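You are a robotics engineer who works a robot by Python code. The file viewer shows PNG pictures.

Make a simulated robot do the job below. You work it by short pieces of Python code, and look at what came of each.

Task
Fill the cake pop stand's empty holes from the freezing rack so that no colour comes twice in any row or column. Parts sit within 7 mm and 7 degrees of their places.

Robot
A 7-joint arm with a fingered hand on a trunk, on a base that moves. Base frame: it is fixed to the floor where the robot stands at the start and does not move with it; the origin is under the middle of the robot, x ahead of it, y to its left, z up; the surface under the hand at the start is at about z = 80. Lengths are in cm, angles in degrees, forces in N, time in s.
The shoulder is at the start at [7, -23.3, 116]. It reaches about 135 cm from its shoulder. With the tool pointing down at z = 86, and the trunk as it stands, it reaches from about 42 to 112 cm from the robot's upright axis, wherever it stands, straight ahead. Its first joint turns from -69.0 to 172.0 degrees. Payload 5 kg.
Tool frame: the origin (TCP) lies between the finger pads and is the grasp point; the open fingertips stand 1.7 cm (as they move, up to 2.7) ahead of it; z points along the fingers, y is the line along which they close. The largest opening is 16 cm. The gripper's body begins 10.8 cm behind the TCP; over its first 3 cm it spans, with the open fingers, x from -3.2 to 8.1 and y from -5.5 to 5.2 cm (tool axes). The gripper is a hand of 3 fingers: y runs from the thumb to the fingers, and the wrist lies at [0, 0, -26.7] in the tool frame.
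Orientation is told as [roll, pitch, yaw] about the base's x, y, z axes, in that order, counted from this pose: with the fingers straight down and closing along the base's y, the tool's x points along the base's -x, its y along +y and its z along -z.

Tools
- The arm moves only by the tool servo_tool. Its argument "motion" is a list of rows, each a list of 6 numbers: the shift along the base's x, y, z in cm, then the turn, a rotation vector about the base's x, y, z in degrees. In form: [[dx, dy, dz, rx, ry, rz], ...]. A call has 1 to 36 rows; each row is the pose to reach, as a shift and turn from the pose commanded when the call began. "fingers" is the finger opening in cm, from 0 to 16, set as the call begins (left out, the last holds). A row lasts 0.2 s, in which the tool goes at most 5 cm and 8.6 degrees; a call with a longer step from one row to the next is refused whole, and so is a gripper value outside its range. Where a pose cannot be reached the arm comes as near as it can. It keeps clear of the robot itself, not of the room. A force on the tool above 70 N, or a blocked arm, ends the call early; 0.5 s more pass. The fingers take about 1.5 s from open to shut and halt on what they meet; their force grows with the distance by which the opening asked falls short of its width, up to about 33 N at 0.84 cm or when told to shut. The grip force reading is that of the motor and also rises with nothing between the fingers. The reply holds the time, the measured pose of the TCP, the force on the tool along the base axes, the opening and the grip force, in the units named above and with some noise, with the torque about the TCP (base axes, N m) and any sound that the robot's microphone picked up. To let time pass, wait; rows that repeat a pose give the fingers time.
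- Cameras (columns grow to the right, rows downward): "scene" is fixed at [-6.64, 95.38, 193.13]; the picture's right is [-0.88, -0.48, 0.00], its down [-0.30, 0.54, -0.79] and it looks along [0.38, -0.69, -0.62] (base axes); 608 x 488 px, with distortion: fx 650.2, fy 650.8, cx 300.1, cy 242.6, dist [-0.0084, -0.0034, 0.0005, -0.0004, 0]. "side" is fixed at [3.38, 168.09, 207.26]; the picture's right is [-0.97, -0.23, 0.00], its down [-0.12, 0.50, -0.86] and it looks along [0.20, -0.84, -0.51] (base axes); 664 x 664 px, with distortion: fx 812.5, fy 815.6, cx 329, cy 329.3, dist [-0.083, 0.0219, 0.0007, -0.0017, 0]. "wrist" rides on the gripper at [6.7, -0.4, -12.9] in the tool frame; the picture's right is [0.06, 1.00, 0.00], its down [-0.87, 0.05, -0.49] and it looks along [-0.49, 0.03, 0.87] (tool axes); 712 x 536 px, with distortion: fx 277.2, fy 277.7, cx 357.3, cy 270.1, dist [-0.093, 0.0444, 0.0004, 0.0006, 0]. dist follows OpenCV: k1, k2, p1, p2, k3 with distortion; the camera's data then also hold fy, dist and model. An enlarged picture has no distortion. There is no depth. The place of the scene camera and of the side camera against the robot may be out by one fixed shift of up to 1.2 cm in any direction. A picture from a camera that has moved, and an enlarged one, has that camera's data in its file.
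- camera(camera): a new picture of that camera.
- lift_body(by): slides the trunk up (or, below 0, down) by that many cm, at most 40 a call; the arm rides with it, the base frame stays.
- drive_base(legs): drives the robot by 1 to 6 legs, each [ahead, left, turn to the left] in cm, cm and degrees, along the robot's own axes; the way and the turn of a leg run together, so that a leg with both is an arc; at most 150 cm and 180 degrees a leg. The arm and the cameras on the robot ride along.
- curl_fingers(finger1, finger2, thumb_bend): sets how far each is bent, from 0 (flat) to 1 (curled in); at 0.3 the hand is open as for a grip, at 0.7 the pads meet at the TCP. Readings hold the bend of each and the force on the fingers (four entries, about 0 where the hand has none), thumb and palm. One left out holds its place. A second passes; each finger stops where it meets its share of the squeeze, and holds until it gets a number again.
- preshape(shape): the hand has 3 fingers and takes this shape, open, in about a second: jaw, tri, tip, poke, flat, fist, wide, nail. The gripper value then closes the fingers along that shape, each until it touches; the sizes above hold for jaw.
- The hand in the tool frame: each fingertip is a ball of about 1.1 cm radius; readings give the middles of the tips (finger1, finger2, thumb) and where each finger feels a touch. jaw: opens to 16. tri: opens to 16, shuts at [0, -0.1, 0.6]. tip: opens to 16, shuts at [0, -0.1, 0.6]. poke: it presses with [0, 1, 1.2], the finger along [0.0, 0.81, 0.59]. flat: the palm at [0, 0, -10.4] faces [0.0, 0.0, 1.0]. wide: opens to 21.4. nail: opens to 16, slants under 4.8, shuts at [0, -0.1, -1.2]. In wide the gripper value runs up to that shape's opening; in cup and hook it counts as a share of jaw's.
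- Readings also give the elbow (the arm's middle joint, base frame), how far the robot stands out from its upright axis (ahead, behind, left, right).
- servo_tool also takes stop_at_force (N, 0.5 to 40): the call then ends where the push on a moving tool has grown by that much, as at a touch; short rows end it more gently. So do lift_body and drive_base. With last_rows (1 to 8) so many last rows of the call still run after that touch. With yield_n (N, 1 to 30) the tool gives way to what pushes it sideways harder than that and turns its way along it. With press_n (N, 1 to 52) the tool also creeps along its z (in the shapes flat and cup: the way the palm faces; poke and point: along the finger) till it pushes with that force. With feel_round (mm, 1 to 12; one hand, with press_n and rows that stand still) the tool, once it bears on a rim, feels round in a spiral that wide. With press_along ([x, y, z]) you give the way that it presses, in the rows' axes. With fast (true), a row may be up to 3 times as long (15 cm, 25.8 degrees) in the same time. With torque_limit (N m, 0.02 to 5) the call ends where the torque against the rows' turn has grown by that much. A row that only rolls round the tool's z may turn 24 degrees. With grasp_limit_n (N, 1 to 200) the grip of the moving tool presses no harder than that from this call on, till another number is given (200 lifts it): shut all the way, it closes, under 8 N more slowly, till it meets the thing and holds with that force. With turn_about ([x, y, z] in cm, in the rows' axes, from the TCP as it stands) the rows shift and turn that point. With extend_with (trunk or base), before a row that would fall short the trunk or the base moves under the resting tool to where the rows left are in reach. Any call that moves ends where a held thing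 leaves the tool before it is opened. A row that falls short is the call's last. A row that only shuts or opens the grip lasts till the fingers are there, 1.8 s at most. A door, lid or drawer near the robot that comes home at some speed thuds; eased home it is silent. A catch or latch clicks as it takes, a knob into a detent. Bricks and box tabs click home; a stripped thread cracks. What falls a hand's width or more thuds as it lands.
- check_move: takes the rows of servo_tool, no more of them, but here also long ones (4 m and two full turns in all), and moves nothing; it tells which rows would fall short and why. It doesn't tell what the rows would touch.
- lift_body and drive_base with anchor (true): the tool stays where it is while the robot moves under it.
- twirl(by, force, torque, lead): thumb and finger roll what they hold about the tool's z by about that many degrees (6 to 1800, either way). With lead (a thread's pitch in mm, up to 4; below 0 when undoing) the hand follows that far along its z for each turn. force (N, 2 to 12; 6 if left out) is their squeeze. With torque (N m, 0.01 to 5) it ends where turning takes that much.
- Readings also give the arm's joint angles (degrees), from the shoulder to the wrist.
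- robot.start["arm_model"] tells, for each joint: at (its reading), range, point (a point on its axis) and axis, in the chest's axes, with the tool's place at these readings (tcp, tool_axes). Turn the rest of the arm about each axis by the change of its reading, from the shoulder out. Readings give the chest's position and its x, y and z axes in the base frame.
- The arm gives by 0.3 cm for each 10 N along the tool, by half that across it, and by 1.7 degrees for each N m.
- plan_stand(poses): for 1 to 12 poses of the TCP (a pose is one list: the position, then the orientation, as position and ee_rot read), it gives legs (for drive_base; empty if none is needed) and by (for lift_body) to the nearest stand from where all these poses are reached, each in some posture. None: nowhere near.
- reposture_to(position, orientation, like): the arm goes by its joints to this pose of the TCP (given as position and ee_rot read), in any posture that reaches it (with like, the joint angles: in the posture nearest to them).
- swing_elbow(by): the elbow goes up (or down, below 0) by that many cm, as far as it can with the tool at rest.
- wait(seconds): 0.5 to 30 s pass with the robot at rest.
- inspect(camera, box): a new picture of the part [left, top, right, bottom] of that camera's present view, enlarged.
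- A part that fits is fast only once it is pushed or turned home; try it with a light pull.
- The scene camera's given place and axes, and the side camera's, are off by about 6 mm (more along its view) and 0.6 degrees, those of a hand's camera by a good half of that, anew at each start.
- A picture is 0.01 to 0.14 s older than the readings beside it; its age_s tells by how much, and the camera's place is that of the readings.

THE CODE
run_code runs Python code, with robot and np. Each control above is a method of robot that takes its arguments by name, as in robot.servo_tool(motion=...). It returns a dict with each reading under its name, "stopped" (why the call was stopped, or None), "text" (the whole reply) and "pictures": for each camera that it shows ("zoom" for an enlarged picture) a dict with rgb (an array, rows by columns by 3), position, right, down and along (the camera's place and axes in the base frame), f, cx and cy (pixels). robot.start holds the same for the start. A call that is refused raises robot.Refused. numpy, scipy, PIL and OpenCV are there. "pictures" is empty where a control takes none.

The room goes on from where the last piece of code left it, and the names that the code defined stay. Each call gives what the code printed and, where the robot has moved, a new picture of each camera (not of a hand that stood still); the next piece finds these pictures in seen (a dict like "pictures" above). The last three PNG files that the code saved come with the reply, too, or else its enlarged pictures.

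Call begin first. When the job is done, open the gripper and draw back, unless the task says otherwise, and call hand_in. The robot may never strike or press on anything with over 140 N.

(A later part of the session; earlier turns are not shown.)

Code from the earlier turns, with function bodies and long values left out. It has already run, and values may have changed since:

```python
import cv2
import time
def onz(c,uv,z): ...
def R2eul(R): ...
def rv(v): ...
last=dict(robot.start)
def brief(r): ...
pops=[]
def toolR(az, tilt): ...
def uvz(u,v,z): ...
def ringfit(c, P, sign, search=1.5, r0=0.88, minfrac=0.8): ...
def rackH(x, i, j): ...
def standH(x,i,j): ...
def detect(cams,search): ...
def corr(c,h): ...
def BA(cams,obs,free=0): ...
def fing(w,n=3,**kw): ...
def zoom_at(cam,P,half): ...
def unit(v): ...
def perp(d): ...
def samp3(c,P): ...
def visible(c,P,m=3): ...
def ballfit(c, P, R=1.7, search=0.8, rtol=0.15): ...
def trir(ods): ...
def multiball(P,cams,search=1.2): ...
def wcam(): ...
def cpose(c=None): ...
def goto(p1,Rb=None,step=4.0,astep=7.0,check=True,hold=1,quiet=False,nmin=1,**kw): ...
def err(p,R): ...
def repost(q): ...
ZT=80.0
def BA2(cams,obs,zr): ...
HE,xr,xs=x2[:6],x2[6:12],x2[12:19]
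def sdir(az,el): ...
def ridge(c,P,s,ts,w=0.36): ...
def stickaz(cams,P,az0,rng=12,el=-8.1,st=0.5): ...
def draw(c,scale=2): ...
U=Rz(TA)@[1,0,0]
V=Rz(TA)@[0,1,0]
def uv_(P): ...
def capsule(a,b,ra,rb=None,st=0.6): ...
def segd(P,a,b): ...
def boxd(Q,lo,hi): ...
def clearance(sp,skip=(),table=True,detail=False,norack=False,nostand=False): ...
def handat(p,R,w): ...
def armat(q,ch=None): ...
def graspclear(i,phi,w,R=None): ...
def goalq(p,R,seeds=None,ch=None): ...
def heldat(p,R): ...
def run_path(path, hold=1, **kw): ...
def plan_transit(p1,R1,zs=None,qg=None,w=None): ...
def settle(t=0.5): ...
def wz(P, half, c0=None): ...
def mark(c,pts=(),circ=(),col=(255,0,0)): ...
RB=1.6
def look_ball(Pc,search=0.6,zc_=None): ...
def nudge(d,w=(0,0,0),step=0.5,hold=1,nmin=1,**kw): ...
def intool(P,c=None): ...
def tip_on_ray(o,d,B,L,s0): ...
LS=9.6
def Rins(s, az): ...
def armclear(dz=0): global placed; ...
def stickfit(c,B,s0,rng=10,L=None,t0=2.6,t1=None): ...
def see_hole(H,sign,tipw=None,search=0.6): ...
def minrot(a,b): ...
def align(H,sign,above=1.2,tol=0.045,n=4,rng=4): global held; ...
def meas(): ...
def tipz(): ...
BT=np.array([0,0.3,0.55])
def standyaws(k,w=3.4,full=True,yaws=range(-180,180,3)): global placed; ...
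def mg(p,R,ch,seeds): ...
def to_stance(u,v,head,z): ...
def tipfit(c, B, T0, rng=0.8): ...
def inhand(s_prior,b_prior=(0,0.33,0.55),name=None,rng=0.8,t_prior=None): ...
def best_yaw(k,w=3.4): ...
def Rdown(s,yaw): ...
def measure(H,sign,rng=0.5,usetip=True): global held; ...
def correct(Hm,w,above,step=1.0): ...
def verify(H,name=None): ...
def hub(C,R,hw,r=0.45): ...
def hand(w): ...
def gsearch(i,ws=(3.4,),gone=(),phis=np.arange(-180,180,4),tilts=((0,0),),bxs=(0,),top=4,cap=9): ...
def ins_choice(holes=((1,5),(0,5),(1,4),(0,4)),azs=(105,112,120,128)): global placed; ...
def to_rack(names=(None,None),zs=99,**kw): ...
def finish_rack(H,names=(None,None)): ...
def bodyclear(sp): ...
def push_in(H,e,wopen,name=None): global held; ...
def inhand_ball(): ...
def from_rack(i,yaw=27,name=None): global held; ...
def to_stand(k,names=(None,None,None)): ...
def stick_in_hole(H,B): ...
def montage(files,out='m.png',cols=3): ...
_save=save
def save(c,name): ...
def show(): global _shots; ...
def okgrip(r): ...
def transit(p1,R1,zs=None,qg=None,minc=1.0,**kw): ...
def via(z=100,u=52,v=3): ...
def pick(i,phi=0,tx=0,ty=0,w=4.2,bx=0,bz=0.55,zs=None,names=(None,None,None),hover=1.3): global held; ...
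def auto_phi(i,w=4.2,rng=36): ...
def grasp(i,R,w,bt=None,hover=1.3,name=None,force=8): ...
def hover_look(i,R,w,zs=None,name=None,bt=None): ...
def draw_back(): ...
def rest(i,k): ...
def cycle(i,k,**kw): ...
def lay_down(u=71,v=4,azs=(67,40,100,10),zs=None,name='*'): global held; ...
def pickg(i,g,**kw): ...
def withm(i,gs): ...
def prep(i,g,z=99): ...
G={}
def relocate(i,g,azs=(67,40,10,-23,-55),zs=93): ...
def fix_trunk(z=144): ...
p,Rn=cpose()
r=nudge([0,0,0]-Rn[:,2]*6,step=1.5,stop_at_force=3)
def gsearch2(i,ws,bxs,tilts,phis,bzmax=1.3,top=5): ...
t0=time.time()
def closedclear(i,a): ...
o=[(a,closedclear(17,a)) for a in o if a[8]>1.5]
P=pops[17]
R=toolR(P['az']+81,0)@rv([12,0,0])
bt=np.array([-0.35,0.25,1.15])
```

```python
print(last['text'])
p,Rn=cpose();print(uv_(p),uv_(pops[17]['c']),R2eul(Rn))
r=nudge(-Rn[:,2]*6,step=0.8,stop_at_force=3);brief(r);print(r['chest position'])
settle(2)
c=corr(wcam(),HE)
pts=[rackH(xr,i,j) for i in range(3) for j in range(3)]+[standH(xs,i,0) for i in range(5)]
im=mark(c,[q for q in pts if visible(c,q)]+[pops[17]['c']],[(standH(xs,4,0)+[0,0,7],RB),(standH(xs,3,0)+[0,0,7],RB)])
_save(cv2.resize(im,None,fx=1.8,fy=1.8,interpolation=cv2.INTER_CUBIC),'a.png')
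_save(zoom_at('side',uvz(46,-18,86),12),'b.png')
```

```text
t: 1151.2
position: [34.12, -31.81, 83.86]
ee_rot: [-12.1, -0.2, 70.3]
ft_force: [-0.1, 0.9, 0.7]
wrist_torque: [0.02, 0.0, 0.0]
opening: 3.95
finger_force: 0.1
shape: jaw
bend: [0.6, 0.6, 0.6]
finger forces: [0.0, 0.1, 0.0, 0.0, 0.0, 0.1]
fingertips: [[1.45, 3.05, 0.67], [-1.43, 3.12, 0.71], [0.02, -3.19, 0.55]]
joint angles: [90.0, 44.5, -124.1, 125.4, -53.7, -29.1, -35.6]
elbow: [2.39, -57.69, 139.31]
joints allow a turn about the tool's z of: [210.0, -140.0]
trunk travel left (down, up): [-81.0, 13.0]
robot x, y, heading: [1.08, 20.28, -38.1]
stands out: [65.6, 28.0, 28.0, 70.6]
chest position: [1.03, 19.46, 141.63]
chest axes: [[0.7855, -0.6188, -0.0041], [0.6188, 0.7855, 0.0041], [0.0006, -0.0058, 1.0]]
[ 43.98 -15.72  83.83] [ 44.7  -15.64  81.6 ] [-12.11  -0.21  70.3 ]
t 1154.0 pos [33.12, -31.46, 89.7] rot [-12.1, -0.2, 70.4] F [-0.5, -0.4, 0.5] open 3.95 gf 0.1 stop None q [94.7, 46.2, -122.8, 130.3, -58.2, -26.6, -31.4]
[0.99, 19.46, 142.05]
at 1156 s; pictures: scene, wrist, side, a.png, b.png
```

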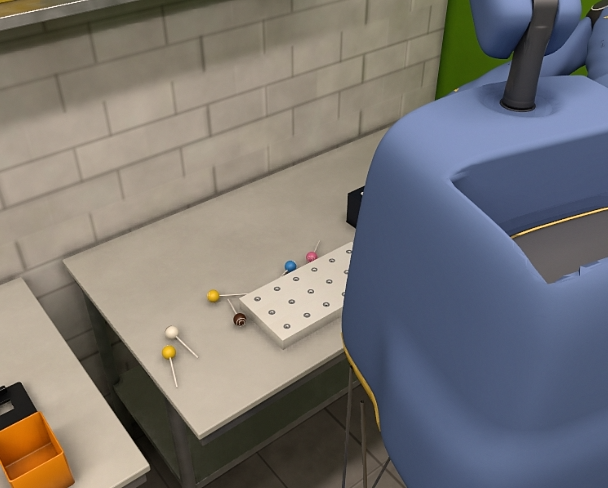

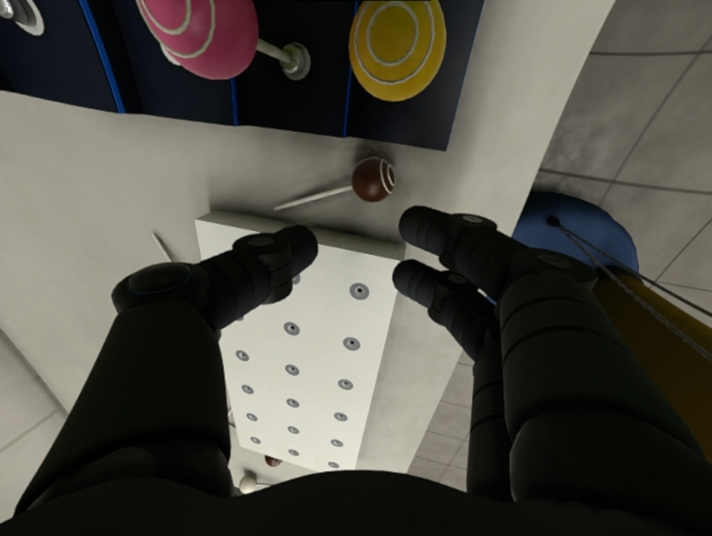

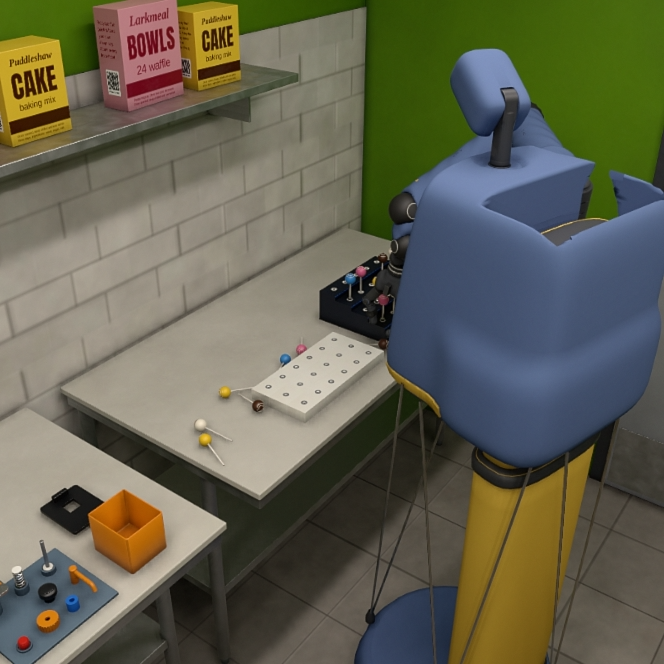

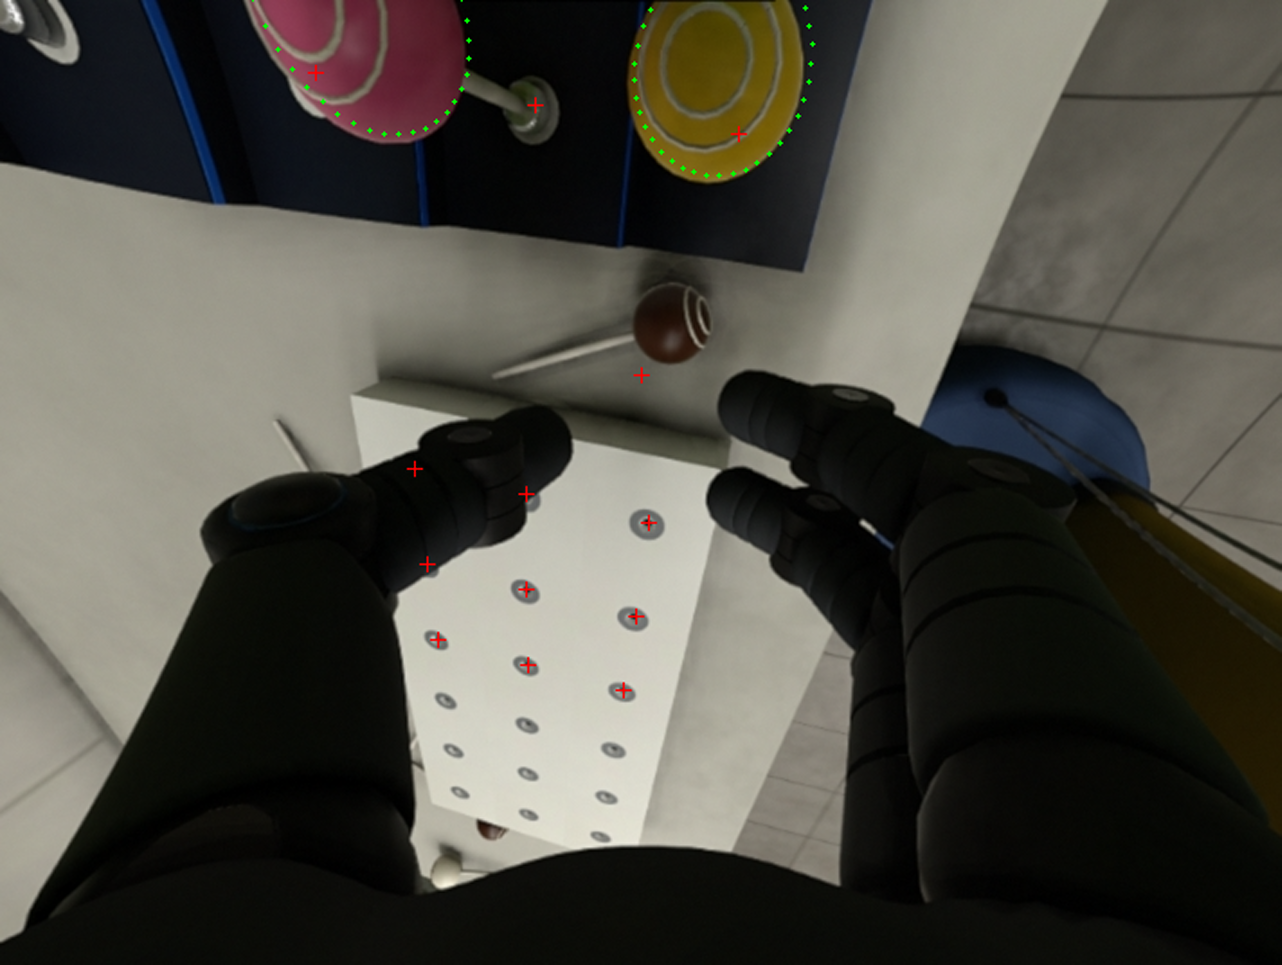

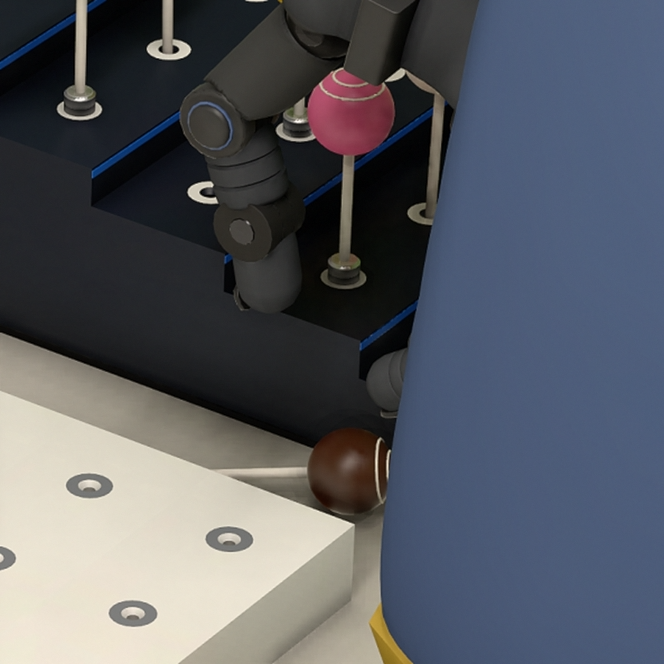

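```python
def contrast(z,Q):
    d=unit(Q-z['position']);a,b=perp(d);th=np.linspace(0,6.283,60,endpoint=False);D=np.cos(th)[:,None]*a+np.sin(th)[:,None]*b
    i_=samp3(z,Q+D*1.47);o_=samp3(z,Q+D*1.75);return float(np.nanmedian(np.linalg.norm(np.sqrt(i_+8)-np.sqrt(o_+8),axis=1)))
_lb=look_ball
def look_ball(Pc,search=0.6,zc_=None):
    Q,Qr,f,z=_lb(Pc,search,zc_);cn=contrast(z,Q)
    if cn<0.6: _save(mark(z,[Q],[(Q,RB)]),'weak.png');raise RuntimeError('weak ball fit %.2f'%cn)
    return Q,Qr,f+(cn,),z
c=corr(wcam(),HE);Q0_=onz(c,(374,179),81.6);Q,Qr,f,z=look_ball(Q0_,0.6);print(uv_(Q),uv_(Qr),f[2:])
print('false spot',contrast(wz(pops[17]['c'],2.6),pops[17]['c']))
T0=onz(c,(277,208),80.2);az=np.degrees(np.arctan2(*(T0-Q)[1::-1]));zt=wz([Q,T0],2.2);a,sc=stickaz([zt],Q,az,rng=8,el=-8.4,st=0.25);print(az,a,sc,'tip',uv_(Q+LS*sdir(a,-8.4)),'old tip',uv_(pops[17]['c']+LS*pops[17]['s']))
offs=[]
for hh in [(2,0),(2,1),(1,1)]:
    Hh=rackH(xr,*hh);f,z,_=see_hole(Hh,-1)
    if f: offs.append(f[0]-Hh)
off=np.mean(offs,0);print('frame offset',uv_(off))
P=pops[17];P['c']=Q-off;P['az']=a;P['s']=sdir(a,-8.4)
_save(mark(zt,[Q+LS*P['s']],[(Q,RB)]),'a.png')
o=gsearch2(17,(4.0,),(-0.25,0,0.25),[(a,b) for a in (-8,0,8) for b in (-8,0,8)],np.arange(-180,180,5),bzmax=1.0)
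for a in sorted([a for a in o if a[8]>1.5],key=lambda a:-a[0])[:10]: print(a)
print([a for a in sorted(o,key=lambda a:-a[0]) if a[3]==0 and a[4]==0 and a[7]<0.6][:5])
```

```text
[ 43.73 -17.96  81.6 ] [ 43.75 -17.92  81.43] (np.float64(0.7555555555555555), np.float64(0.00589667865845437), 5.385523319244385)
false spot 0.8892306089401245
2.582455148573645 2.7063180771751254 30.0 tip [ 52.28 -13.83  80.2 ] old tip [ 53.97 -13.56  80.25]
frame offset [0.09 0.22 0.  ]
(0.71, 'step4', 55, 8, 0, 4.0, 0.25, 1.0, 2.37)
(0.7, 'step4', 55, 8, 0, 4.0, 0.25, np.float64(0.93), 2.3)
(0.64, 'step4', 55, 0, 8, 4.0, 0, 1.0, 3.24)
(0.6, 'step4', 55, 0, 8, 4.0, 0, np.float64(0.75), 3.0)
(0.59, 'stick17', 55, 0, 8, 4.0, 0.25, 1.0, 3.23)
(0.55, 'step2', 55, 0, 0, 4.0, 0.25, 1.0, 2.07)
(0.54, 'step3', 50, 0, 8, 4.0, 0.25, 1.0, 3.18)
(0.53, 'stick17', 55, 0, 8, 4.0, 0.25, np.float64(0.79), 3.03)
(0.51, 'step3', 50, 0, 8, 4.0, 0.25, np.float64(0.79), 2.97)
(0.46, 'step4', 55, 8, 0, 4.0, 0, np.float64(0.93), 2.3)
[(0.46, 'step2', 55, 0, 0, 4.0, 0.25, 0.55, 1.84), (0.29, 'step2', 55, 0, 0, 4.0, 0, 0.55, 1.65), (0.25, 'stick17', 60, 0, 0, 4.0, 0.25, 0.55, 2.04), (0.23, 'step2', 50, 0, 0, 4.0, 0.25, 0.55, 1.65), (0.16, 'step2', 55, 0, 0, 4.0, -0.25, 0.55, 1.46)]
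at 1156 s; pictures: a.png
```

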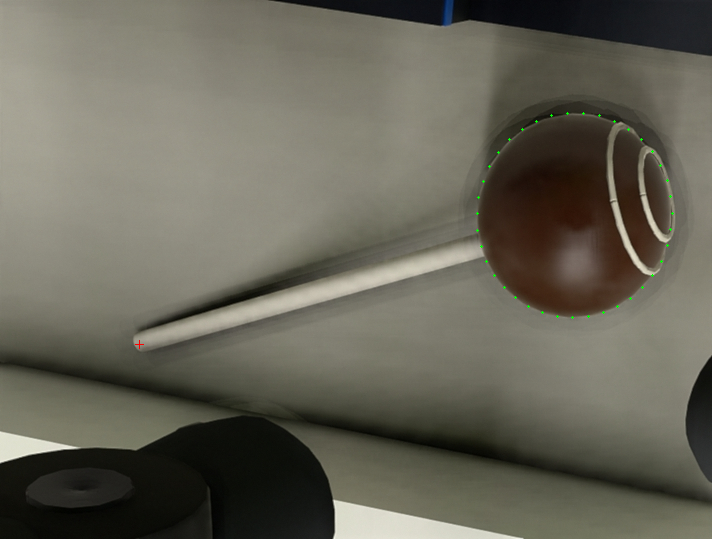

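```python
curcol='C'
def look_ball(Pc,search=0.6,zc_=None):
    Q,Qr,f,z=_lb(Pc,search,zc_);cn=contrast(z,Q)
    if cn<(0.5 if curcol=='W' else 1.8): _save(mark(z,[Q],[(Q,RB)]),'weak.png');raise RuntimeError('weak ball fit %.2f'%cn)
    return Q,Qr,f+(cn,),z
def grasp(i,R,w,bt=None,hover=1.3,name=None,force=8):
    P=pops[i];bt=BT if bt is None else np.array(bt);up=-R[:,2]
    r=goto(P['c']-R@bt+up*3.5,R,step=0.6,astep=3,hold=1,quiet=True,stop_at_force=3,**({} if abs(last['opening']-w)<0.35 else dict(fingers=w)));assert not r['stopped'],r['text']
    Q,Qr,f,z=look_ball(P['c'],0.8)
    assert np.linalg.norm(Q-P['c'])<0.8 and f[2]>0.4 and abs(Qr[2]-Q[2])<1.1,('ball not where expected',Q-P['c'],Qr-Q,f)
    p,Rn=cpose();r=nudge(Q-Rn@bt+up*(2.2 if hover>2 else hover)-p,step=0.5,hold=2,stop_at_force=3);assert not r['stopped'],r['text']
    for h_ in ([1.0,0] if hover>2 else [0]):
        Q,Qr,f,z=look_ball(Q,0.45);p,Rn=cpose();d=Q-Rn@bt-p;ax=d@up;lat=d-up*ax;print('  corr',lat,'%.2f'%ax,'inl %.2f con %.1f'%(f[2],f[4]))
        assert np.linalg.norm(lat)<0.5
        if np.linalg.norm(lat)>0.06: nudge(lat)
        r=nudge(up*(ax+h_),step=0.25 if hover<2 else 0.15,hold=1,stop_at_force=3 if hover<2 else 2)
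        if r['stopped']: print('  touched on the way down',r['ft_force'],r.get('touch'),r['finger forces']);break
    Q,Qr,f,z=look_ball(Q,0.45);b=intool(Q);print('  ball in tool',b)
    if name: save(mark(z,[Q],[(Q,RB)]),name)
    assert abs(b[0]-bt[0])<0.4 and abs(b[2]-bt[2])<0.35 and abs(b[1]-bt[1])<0.45,'bad seat'
    P['c']=Q
    r=fing(0,5,grasp_limit_n=force);print('  grip',r['opening'],r['finger_force'],r['finger forces'],r.get('touch'))
    assert okgrip(r),'bad grip'
    return r
P=pops[17];R=toolR(P['az']+55,0)@rv([0,8,0]);bt=np.array([0.05,0.25,0.8])
path,cl,ca,mm,qg=plan_transit(P['c']-R@bt-R[:,2]*7,R);print(cl,ca,mm);assert cl[0]>1.5
r=goto(P['c']-R@bt-R[:,2]*7,R,step=0.5,astep=1.5,stop_at_force=3);assert not r['stopped'];print(r['chest position'])
try:
    grasp(17,R,4.0,bt,hover=3,name='*');Rn=cpose()[1];s=Rn.T@P['s']
    r=nudge([0,0,1.0],step=0.2,hold=2,stop_at_force=3);brief(r);print(r.get('touch'),r['finger forces'])
    held=dict(i=17,b=np.array([0,0.3,0.8]),s=s);held['b']=inhand_ball();held['t']=held['b']+s*LS;P['state']='held';print(held['b'])
    p,Rn=cpose();save(wz(p+Rn@held['b'],4),'*')
finally: show()
```

```text
(3.36, 'step3') (19.61, (3, 0)) 11.2
t 1159.2 pos [33.65, -33.1, 89.35] rot [0.6, 7.9, 58.0] F [0.0, 0.1, -0.4] open 3.95 gf 0.1 stop None q [96.0, 36.0, -122.3, 121.9, -70.9, -12.1, -12.5]
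[1.13, 19.49, 142.13]
  corr [-0.03  0.03 -0.  ] -2.16 inl 0.72 con 3.9
  corr [-0.15  0.03  0.01] -0.91 inl 0.78 con 3.3
  ball in tool [-0.02  0.23  0.97]
  grip 2.39 7.8 [3.2, 2.9, 0.0, 0.0, 6.3, 0.1] [[0.97, 1.4, 0.79], [-1.01, 1.44, 0.75], [0.0, -1.46, 0.63]]
t 1170.7 pos [33.25, -33.8, 83.3] rot [0.0, 8.2, 57.8] F [0.4, -0.2, 0.3] open 2.39 gf 8.6 stop None q [90.5, 35.4, -124.3, 117.4, -67.3, -17.3, -16.0]
[[1.03, 1.36, 0.74], [-1.04, 1.33, 0.68], [-0.04, -1.36, 0.61]] [3.2, 2.9, 0.0, 0.0, 6.5, 0.0]
[-0.07  0.22  0.91]
at 1171 s; pictures: scene, wrist, side, m.png
```

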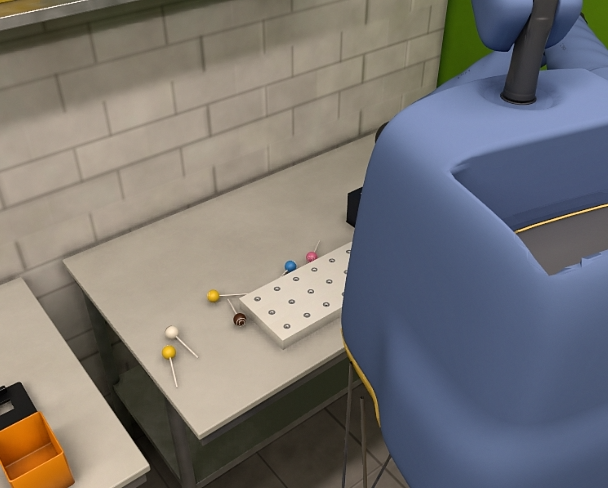

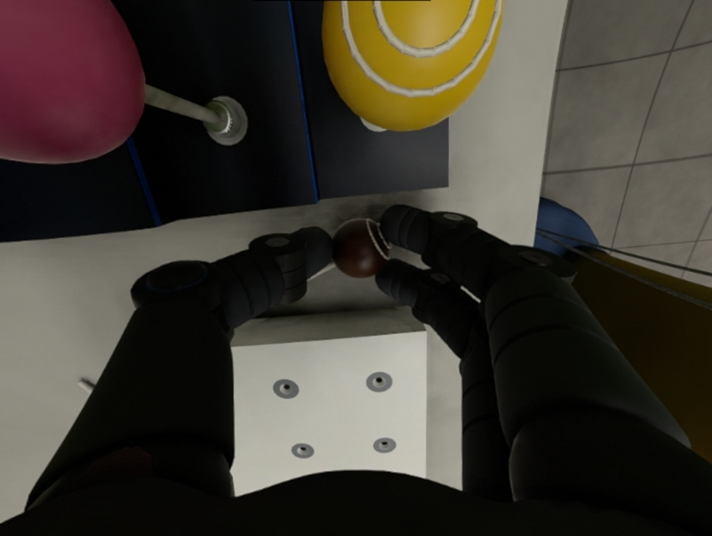

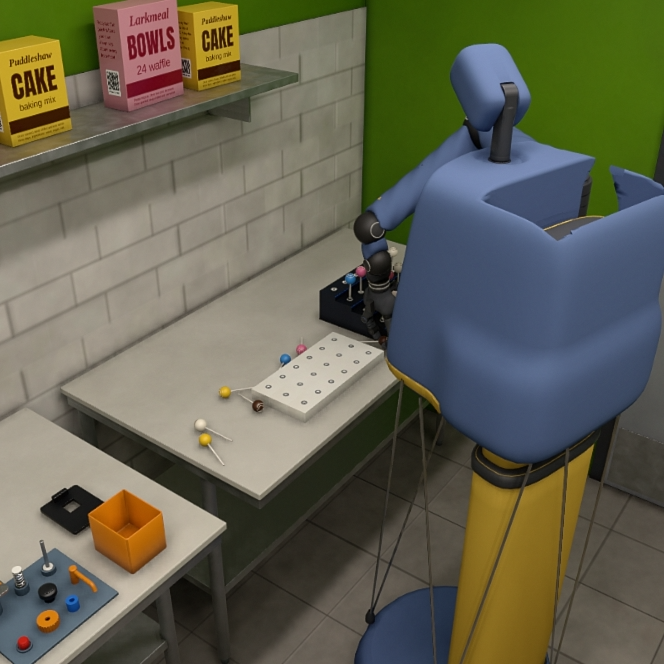

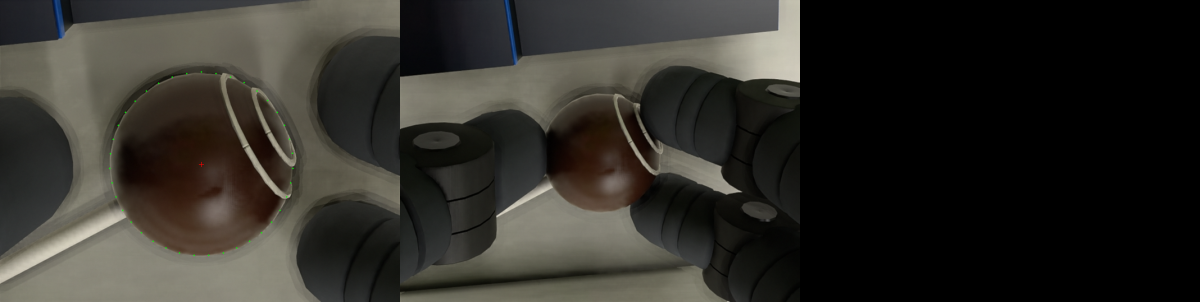

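```python
p,Rn=cpose()
print([clearance(np.vstack([handat(p+[0,0,d],Rn,2.4),heldat(p+[0,0,d],Rn)])) for d in (0,1,2,3,4.5)])
r=nudge([0,0,4.5],step=0.4,stop_at_force=3);assert not r['stopped'] and okgrip(r),r['text']
r=nudge(V*6+[0,0,3],step=0.8,stop_at_force=3);assert not r['stopped'] and okgrip(r),r['text']
transit(uvz(55,4,92),cpose()[1],zs=92);fix_trunk()
try: lay_down(u=70,v=2,azs=(67,40,10,-23,-55),zs=91)
finally: show()
```

```text
[(0.56, 'step4'), (0.64, 'step4'), (0.7, 'rack'), (1.14, 'rack'), (1.92, 'step3')]
transit 8 hand (6.29, 'rack') arm (20.98, 'shelf') body 26 margin 12.3
trunk [1.46, 19.54, 144.04]
lay down with stick az -23 margin 13
transit 8 hand (3.0, 'table') arm (10.15, 'shelf') body 33 margin 13.1
  ball in tool [-0.12  0.22  0.99] drop 2.91
  down at ball z 81.43 stopped [-0.8, -0.9, 0.2]
  lies off [0.09 0.01] inl 0.71
at 1191 s; pictures: scene, wrist, side, m.png
```

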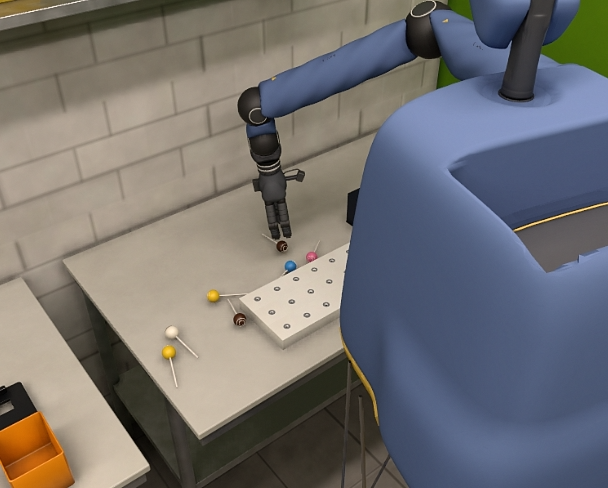

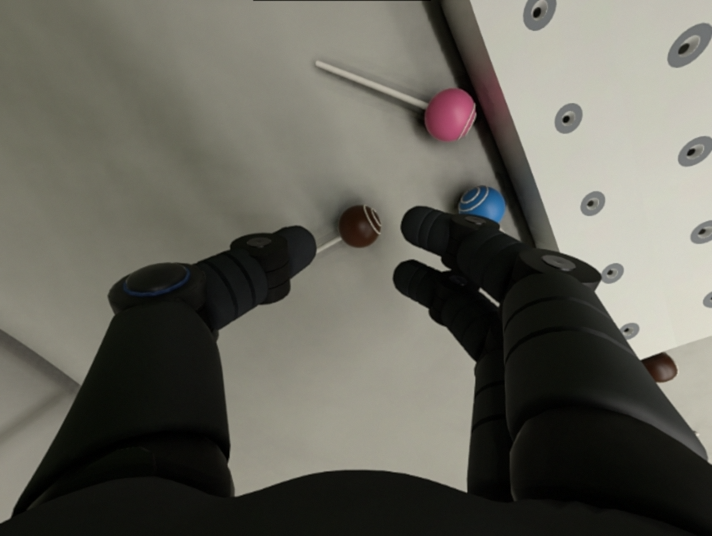

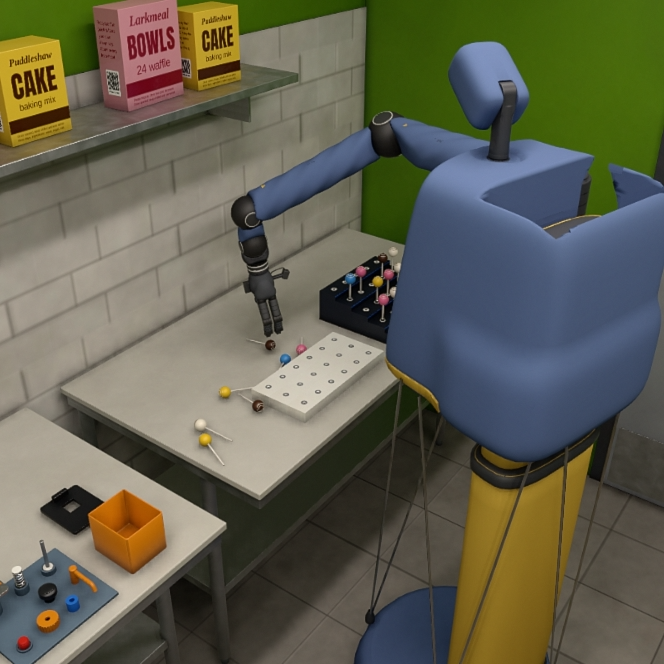

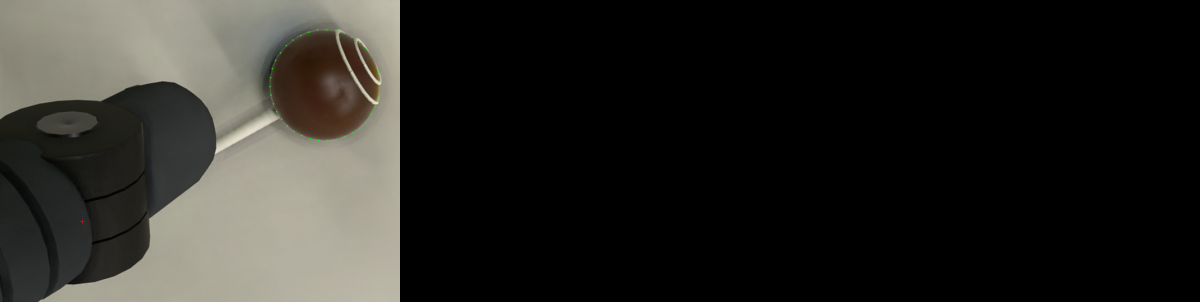

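```python
def verify(H,name=None):
    Pc=H+[0,0,7.0];Q,Qr,f,z=_lb(Pc,0.6)
    print('  standing: ball off',(Q-Pc)[:2],'height by size %.2f'%(Qr[2]-H[2]),'inl %.2f'%f[2])
    if name: save(mark(wz([H,Pc],2.5),[H],[(Pc,RB)]),name)
    return Q
_pick=pick
def pick(i,**kw):
    global curcol
    curcol=pops[i]['col'];return _pick(i,**kw)
cycle(17,(2,0),phi=0,zs=89)
```

```text
transit 12 hand (4.1, 'pop17') arm (11.53, 'shelf') body 99 margin 12.8
pop 17 seen off [-0.   -0.18] dz by size -0.32 inl 0.67
  az -22.7 (map -23.1) score 30
  clearance (1.62, 'stick17')
  corr [-0.06 -0.04  0.  ] -1.23 inl 0.67 con 5.1
  ball in tool [0.01 0.24 0.54]
  grip 2.4 5.3 [2.5, 2.0, 0.1, 0.1, 4.6, 0.0] [[1.01, 1.39, 0.56], [-1.02, 1.51, 0.63], [0.01, -1.41, 0.48]]
inhand b [-0.05  0.23  0.66] t [-9.56  0.28  1.98] dev 0.1 deg ball inl 0.64 drng 0.18 tip score 0.43/0.20
transit 6 hand (5.54, 'rack') arm (11.13, 'shelf') body 31 margin 15.3
rack choice ((0, 4), 105, 30, 4.45, 9.01) [  73.   13. -114.   65.  -54.   79.   93.]
transit 21 hand (3.8, 'rack') arm (9.98, 'shelf') body 29 margin 15.5
  arm when seated (8.11, (0, 0))
inhand b [-0.05  0.28  0.66] t [-9.57  0.34  1.95] dev 0.2 deg ball inl 0.61 drng 0.17 tip score 0.50/0.24
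  hole-model [ 0.08 -0.15] r 0.845 tip->hole [ 0.05 -0.03 -3.98] lean 0.73
inhand b [-0.05  0.27  0.66] t [-9.56  0.35  1.95] dev 0.1 deg ball inl 0.66 drng 0.15 tip score 0.50/0.31
  hole-model [ 0.   -0.03] r 0.847 tip->hole [-0.09  0.02 -2.06] lean 0.63
  depth 2.63 stopped F [0.6, 0.3, 1.3] open 2.25
  ball over hole [-0.06 -0.06  6.95]
  stick edges at 0.00 cm, strength 1.186
transit 25 hand (3.86, 'pop17') arm (9.22, 'shelf') body 99 margin 18.7
  corr [ 0.05 -0.03  0.  ] -1.44 inl 0.61 con 7.8
  ball in tool [-0.09  0.28  0.57]
  grip 2.09 7.9 [4.2, 3.6, 0.0, 0.0, 8.3, 0.0] [[0.99, 1.49, 0.62], [-0.99, 1.62, 0.55], [0.0, -1.23, 0.53]]
inhand b [-0.12  0.36  0.64] t [-0.22  0.12 10.24] dev 1.6 deg ball inl 0.72 drng 0.23 tip score 0.47/0.24
hole (2, 0) C yaw 18 clear 0.94
transit 21 hand (4.18, (1, 0)) arm (18.93, 'shelf') body 29 margin 11.2
inhand b [-0.12  0.36  0.57] t [-0.2   0.09 10.16] dev 0.2 deg ball inl 0.63 drng 0.05 tip score 0.49/0.32
  hole-model [0.16 0.14] r 0.854 tip->hole [ 0.19  0.13 -6.18] lean 0.68
inhand b [-0.13  0.36  0.57] t [-0.23  0.11 10.16] dev 0.2 deg ball inl 0.53 drng 0.06 tip score 0.43/0.26
  hole-model [0.16 0.09] r 0.850 tip->hole [-0.22 -0.05 -1.26] lean 0.33
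inhand b [-0.13  0.36  0.57] t [-0.2   0.11 10.16] dev 0.2 deg ball inl 0.58 drng 0.06 tip score 0.39/0.19
  hole-model [0.04 0.12] r 0.850 tip->hole [ 0.01 -0.06 -1.29] lean 0.14
  depth 2.69 stopped F [0.4, 0.3, -0.7] open 2.28
  ball over hole [0.   0.11 6.94]
  stick edges at -0.06 cm, strength 0.787
  standing: ball off [-0.15  0.17] height by size 6.32 inl 0.83
at 1263 s; pictures: scene, wrist, side, m.png
```

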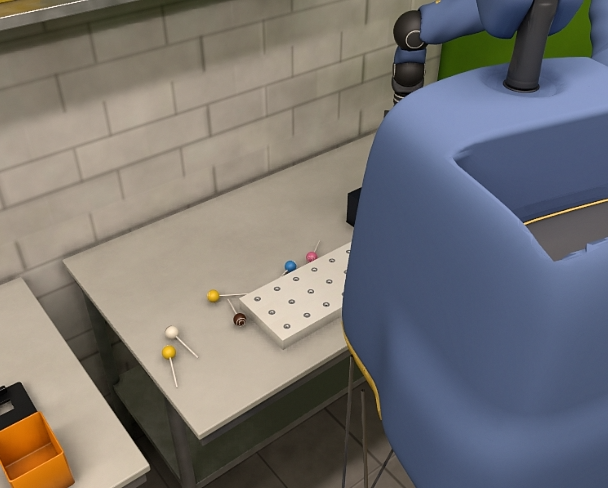

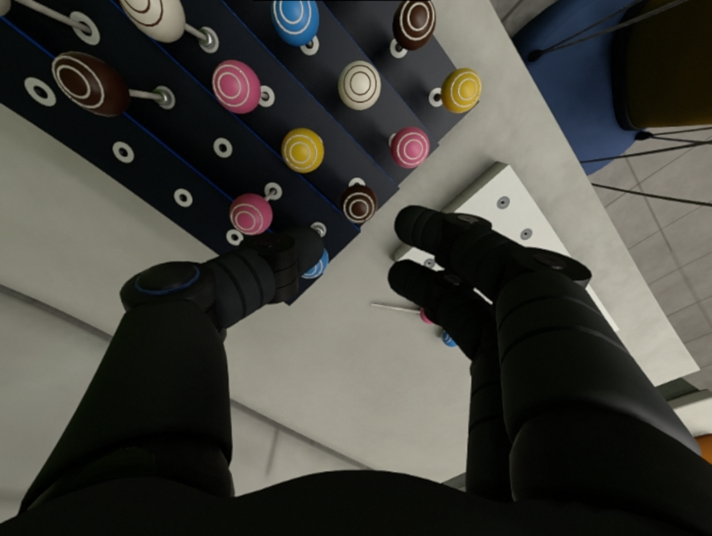

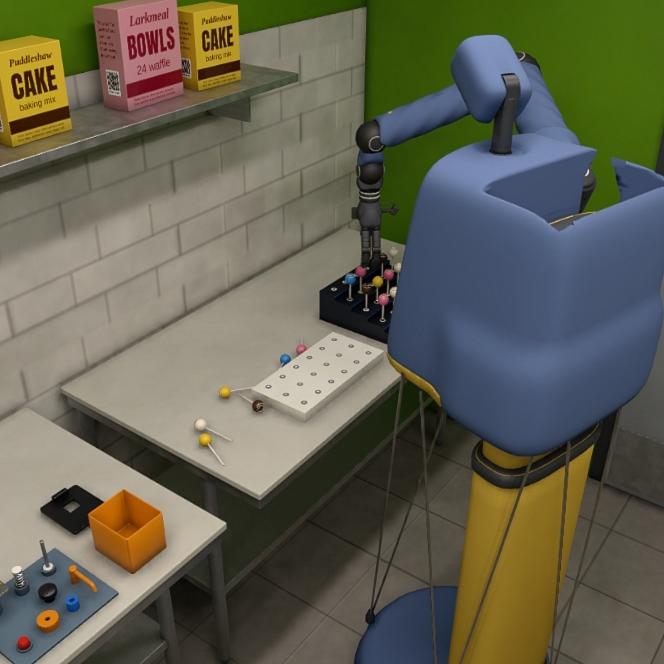

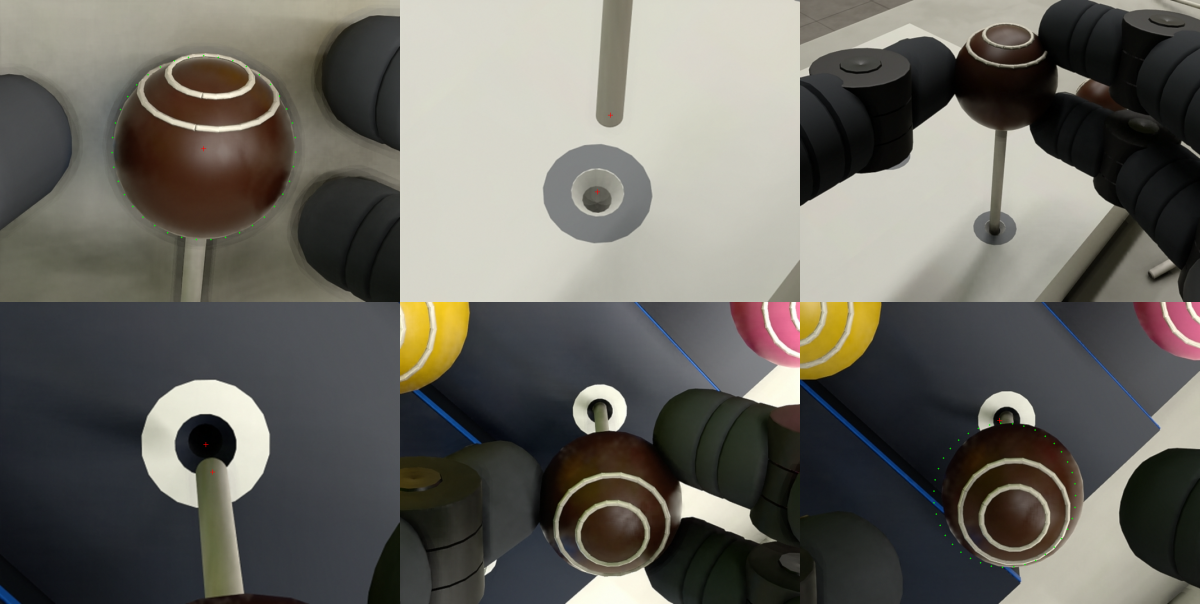

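```python
via(102);fix_trunk()
for i in (9,11,12):
    try: print(i);auto_phi(i)
    except Exception as e: print('none')
for i,ph in [(6,np.arange(21,66,3)),(7,np.arange(54,112,3)),(10,np.arange(66,130,3))]:
    o=gsearch2(i,(4.0,),(-0.35,-0.2,0,0.2,0.35),[(0,0),(0,-8),(0,8),(8,0),(8,8),(8,-8),(0,12),(0,-12)],ph,bzmax=1.05)
    o=sorted([a for a in o if a[8]>1.5],key=lambda a:-a[0]);print(i,o[:3]);G[i]=[a[:8] for a in o[:3]];withm(i,G[i][:1])
```

```text
transit 11 hand (5.97, (1, 0)) arm (19.3, 'shelf') body 99 margin 13.4
9
phi options [(np.float64(0.76), -12, 1.21, 12), (0.74, -18, 0.98, 13), (np.float64(0.65), -6, 1.4, 10)]
11
phi options [(np.float64(0.18), 0, 1.57, 3), (np.float64(0.16), -6, 1.4, 3), (np.float64(0.15), 6, 1.34, 3)]
12
phi options [(np.float64(-0.09), -24, 0.21, 0), (np.float64(-0.11), -30, 0.36, 0)]
6 [(0.78, 'pop7', 39, 0, 12, 4.0, 0.2, 1.05, 9.85), (0.76, 'pop7', 39, 0, 12, 4.0, 0.35, 1.05, 9.87), (0.74, 'pop7', 39, 0, 12, 4.0, 0.2, 1.0, 9.8)]
6 (0.78, 'pop7', 39, 0, 12, 4.0, 0.2, 1.05) margin 16 16 [  83.   17. -114.   85.  -68.    7.   66.]
7 [(0.6, 'pop6', 66, 0, -12, 4.0, -0.35, 1.05, 9.72), (0.57, 'pop6', 66, 0, -12, 4.0, -0.35, 1.0, 9.67), (0.56, 'stick7', 69, 0, -12, 4.0, -0.35, 1.05, 9.8)]
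7 (0.6, 'pop6', 66, 0, -12, 4.0, -0.35, 1.05) margin 17 17 [  84.   10. -116.   83.  -67.    9. -112.]
10 [(0.56, 'stick10', 111, 0, 12, 4.0, 0.35, 1.05, 10.19), (0.53, 'stick10', 111, 0, 12, 4.0, 0.35, 1.0, 10.14), (0.51, 'rack', 105, 8, 0, 4.0, 0.35, 1.0, 9.09)]
10 (0.56, 'stick10', 111, 0, 12, 4.0, 0.35, 1.05) margin 9 8 [  84.  -14. -119.   88.  -74.   -7.   -8.]
at 1266 s; pictures: scene, wrist, side
```

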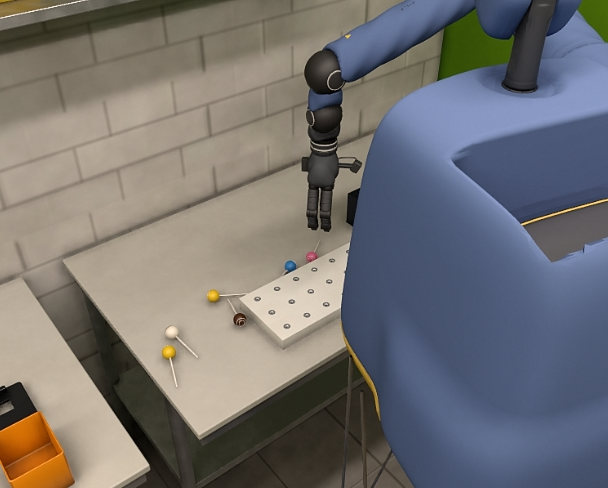

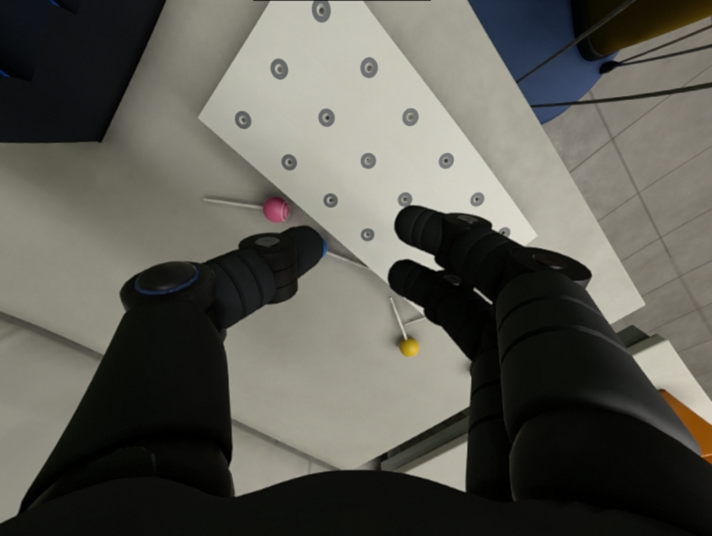

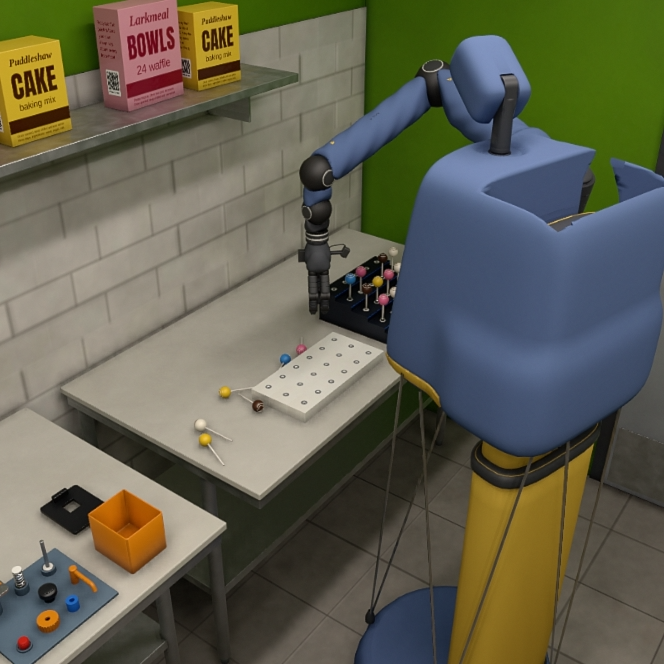

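```python
cycle(9,(1,2),phi=-10,zs=93)
```

```text
transit 36 hand (4.08, 'pop9') arm (14.54, 'shelf') body 99 margin 12.5
pop 9 seen off [0.08 0.04] dz by size -0.28 inl 0.80
  az -137.9 (map -137.9) score 30
  clearance (1.32, 'stick9')
  corr [-0.06 -0.03  0.  ] -1.59 inl 0.98 con 4.8
  ball in tool [0.01 0.28 0.44]
  grip 2.15 7.9 [4.6, 2.7, 0.0, 0.0, 7.5, 0.1] [[1.0, 1.57, 0.55], [-1.03, 1.52, 0.55], [0.03, -1.34, 0.38]]
inhand b [-0.07  0.35  0.5 ] t [-9.39  2.29  1.78] dev 1.6 deg ball inl 0.71 drng -0.08 tip score 0.45/0.25
transit 5 hand (5.73, 'rack') arm (15.22, 'shelf') body 27 margin 12.6
rack choice ((0, 4), 105, 28, 3.66, 8.96) [  72.   12. -115.   63.  -56.   79.  103.]
transit 56 hand (3.8, 'rack') arm (9.8, 'shelf') body 21 margin 17.7
  arm when seated (8.64, (0, 0))
inhand b [-0.08  0.36  0.46] t [-9.44  2.29  1.44] dev 1.8 deg ball inl 0.74 drng -0.17 tip score 0.50/0.23
  hole-model [0.05 0.18] r 0.843 tip->hole [-0.03  0.41 -3.94] lean 1.64
inhand b [-0.1   0.36  0.47] t [-9.45  2.29  1.46] dev 0.0 deg ball inl 0.60 drng -0.14 tip score 0.50/0.30
  hole-model [0.02 0.02] r 0.846 tip->hole [-0.   -0.02 -2.07] lean 0.25
  depth 2.80 no stop F [0.2, 0.0, 0.2] open 2.16
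  ball over hole [ 0.19 -0.09  6.8 ]
  stick edges at 0.13 cm, strength 0.989
transit 26 hand (3.32, 'pop9') arm (8.92, 'shelf') body 99 margin 18.5
  corr [0.09 0.03 0.  ] -1.46 inl 0.76 con 5.5
  ball in tool [0.05 0.23 0.46]
  grip 2.48 6.0 [2.8, 1.2, 0.1, 0.0, 3.8, 0.1] [[0.92, 1.3, 0.61], [-0.85, 1.38, 0.5], [-0.05, -1.33, 0.33]]
inhand b [-0.04  0.19  0.58] t [-0.18  0.38 10.18] dev 1.4 deg ball inl 0.61 drng 0.03 tip score 0.46/0.26
hole (1, 2) Y yaw 66 clear 1.29
transit 24 hand (2.43, (1, 1)) arm (14.22, 'shelf') body 29 margin 10.4
inhand b [-0.04  0.14  0.55] t [ 0.19  0.45 10.14] dev 2.3 deg ball inl 0.67 drng -0.06 tip score 0.44/0.26
  hole-model [0.05 0.14] r 0.850 tip->hole [ 0.38  0.41 -6.01] lean 2.28
inhand b [-0.04  0.14  0.54] t [ 0.17  0.44 10.13] dev 0.1 deg ball inl 0.77 drng -0.07 tip score 0.37/0.29
  hole-model [-0.05  0.14] r 0.850 tip->hole [-0.07 -0.09 -1.36] lean 0.45
  depth 2.63 no stop F [0.4, -0.3, 1.7] open 2.54
  ball over hole [0.04 0.12 6.99]
  stick edges at -0.03 cm, strength 1.179
  standing: ball off [ 0.28 -0.36] height by size 7.00 inl 0.98
at 1353 s; pictures: scene, wrist, side, m.png
```

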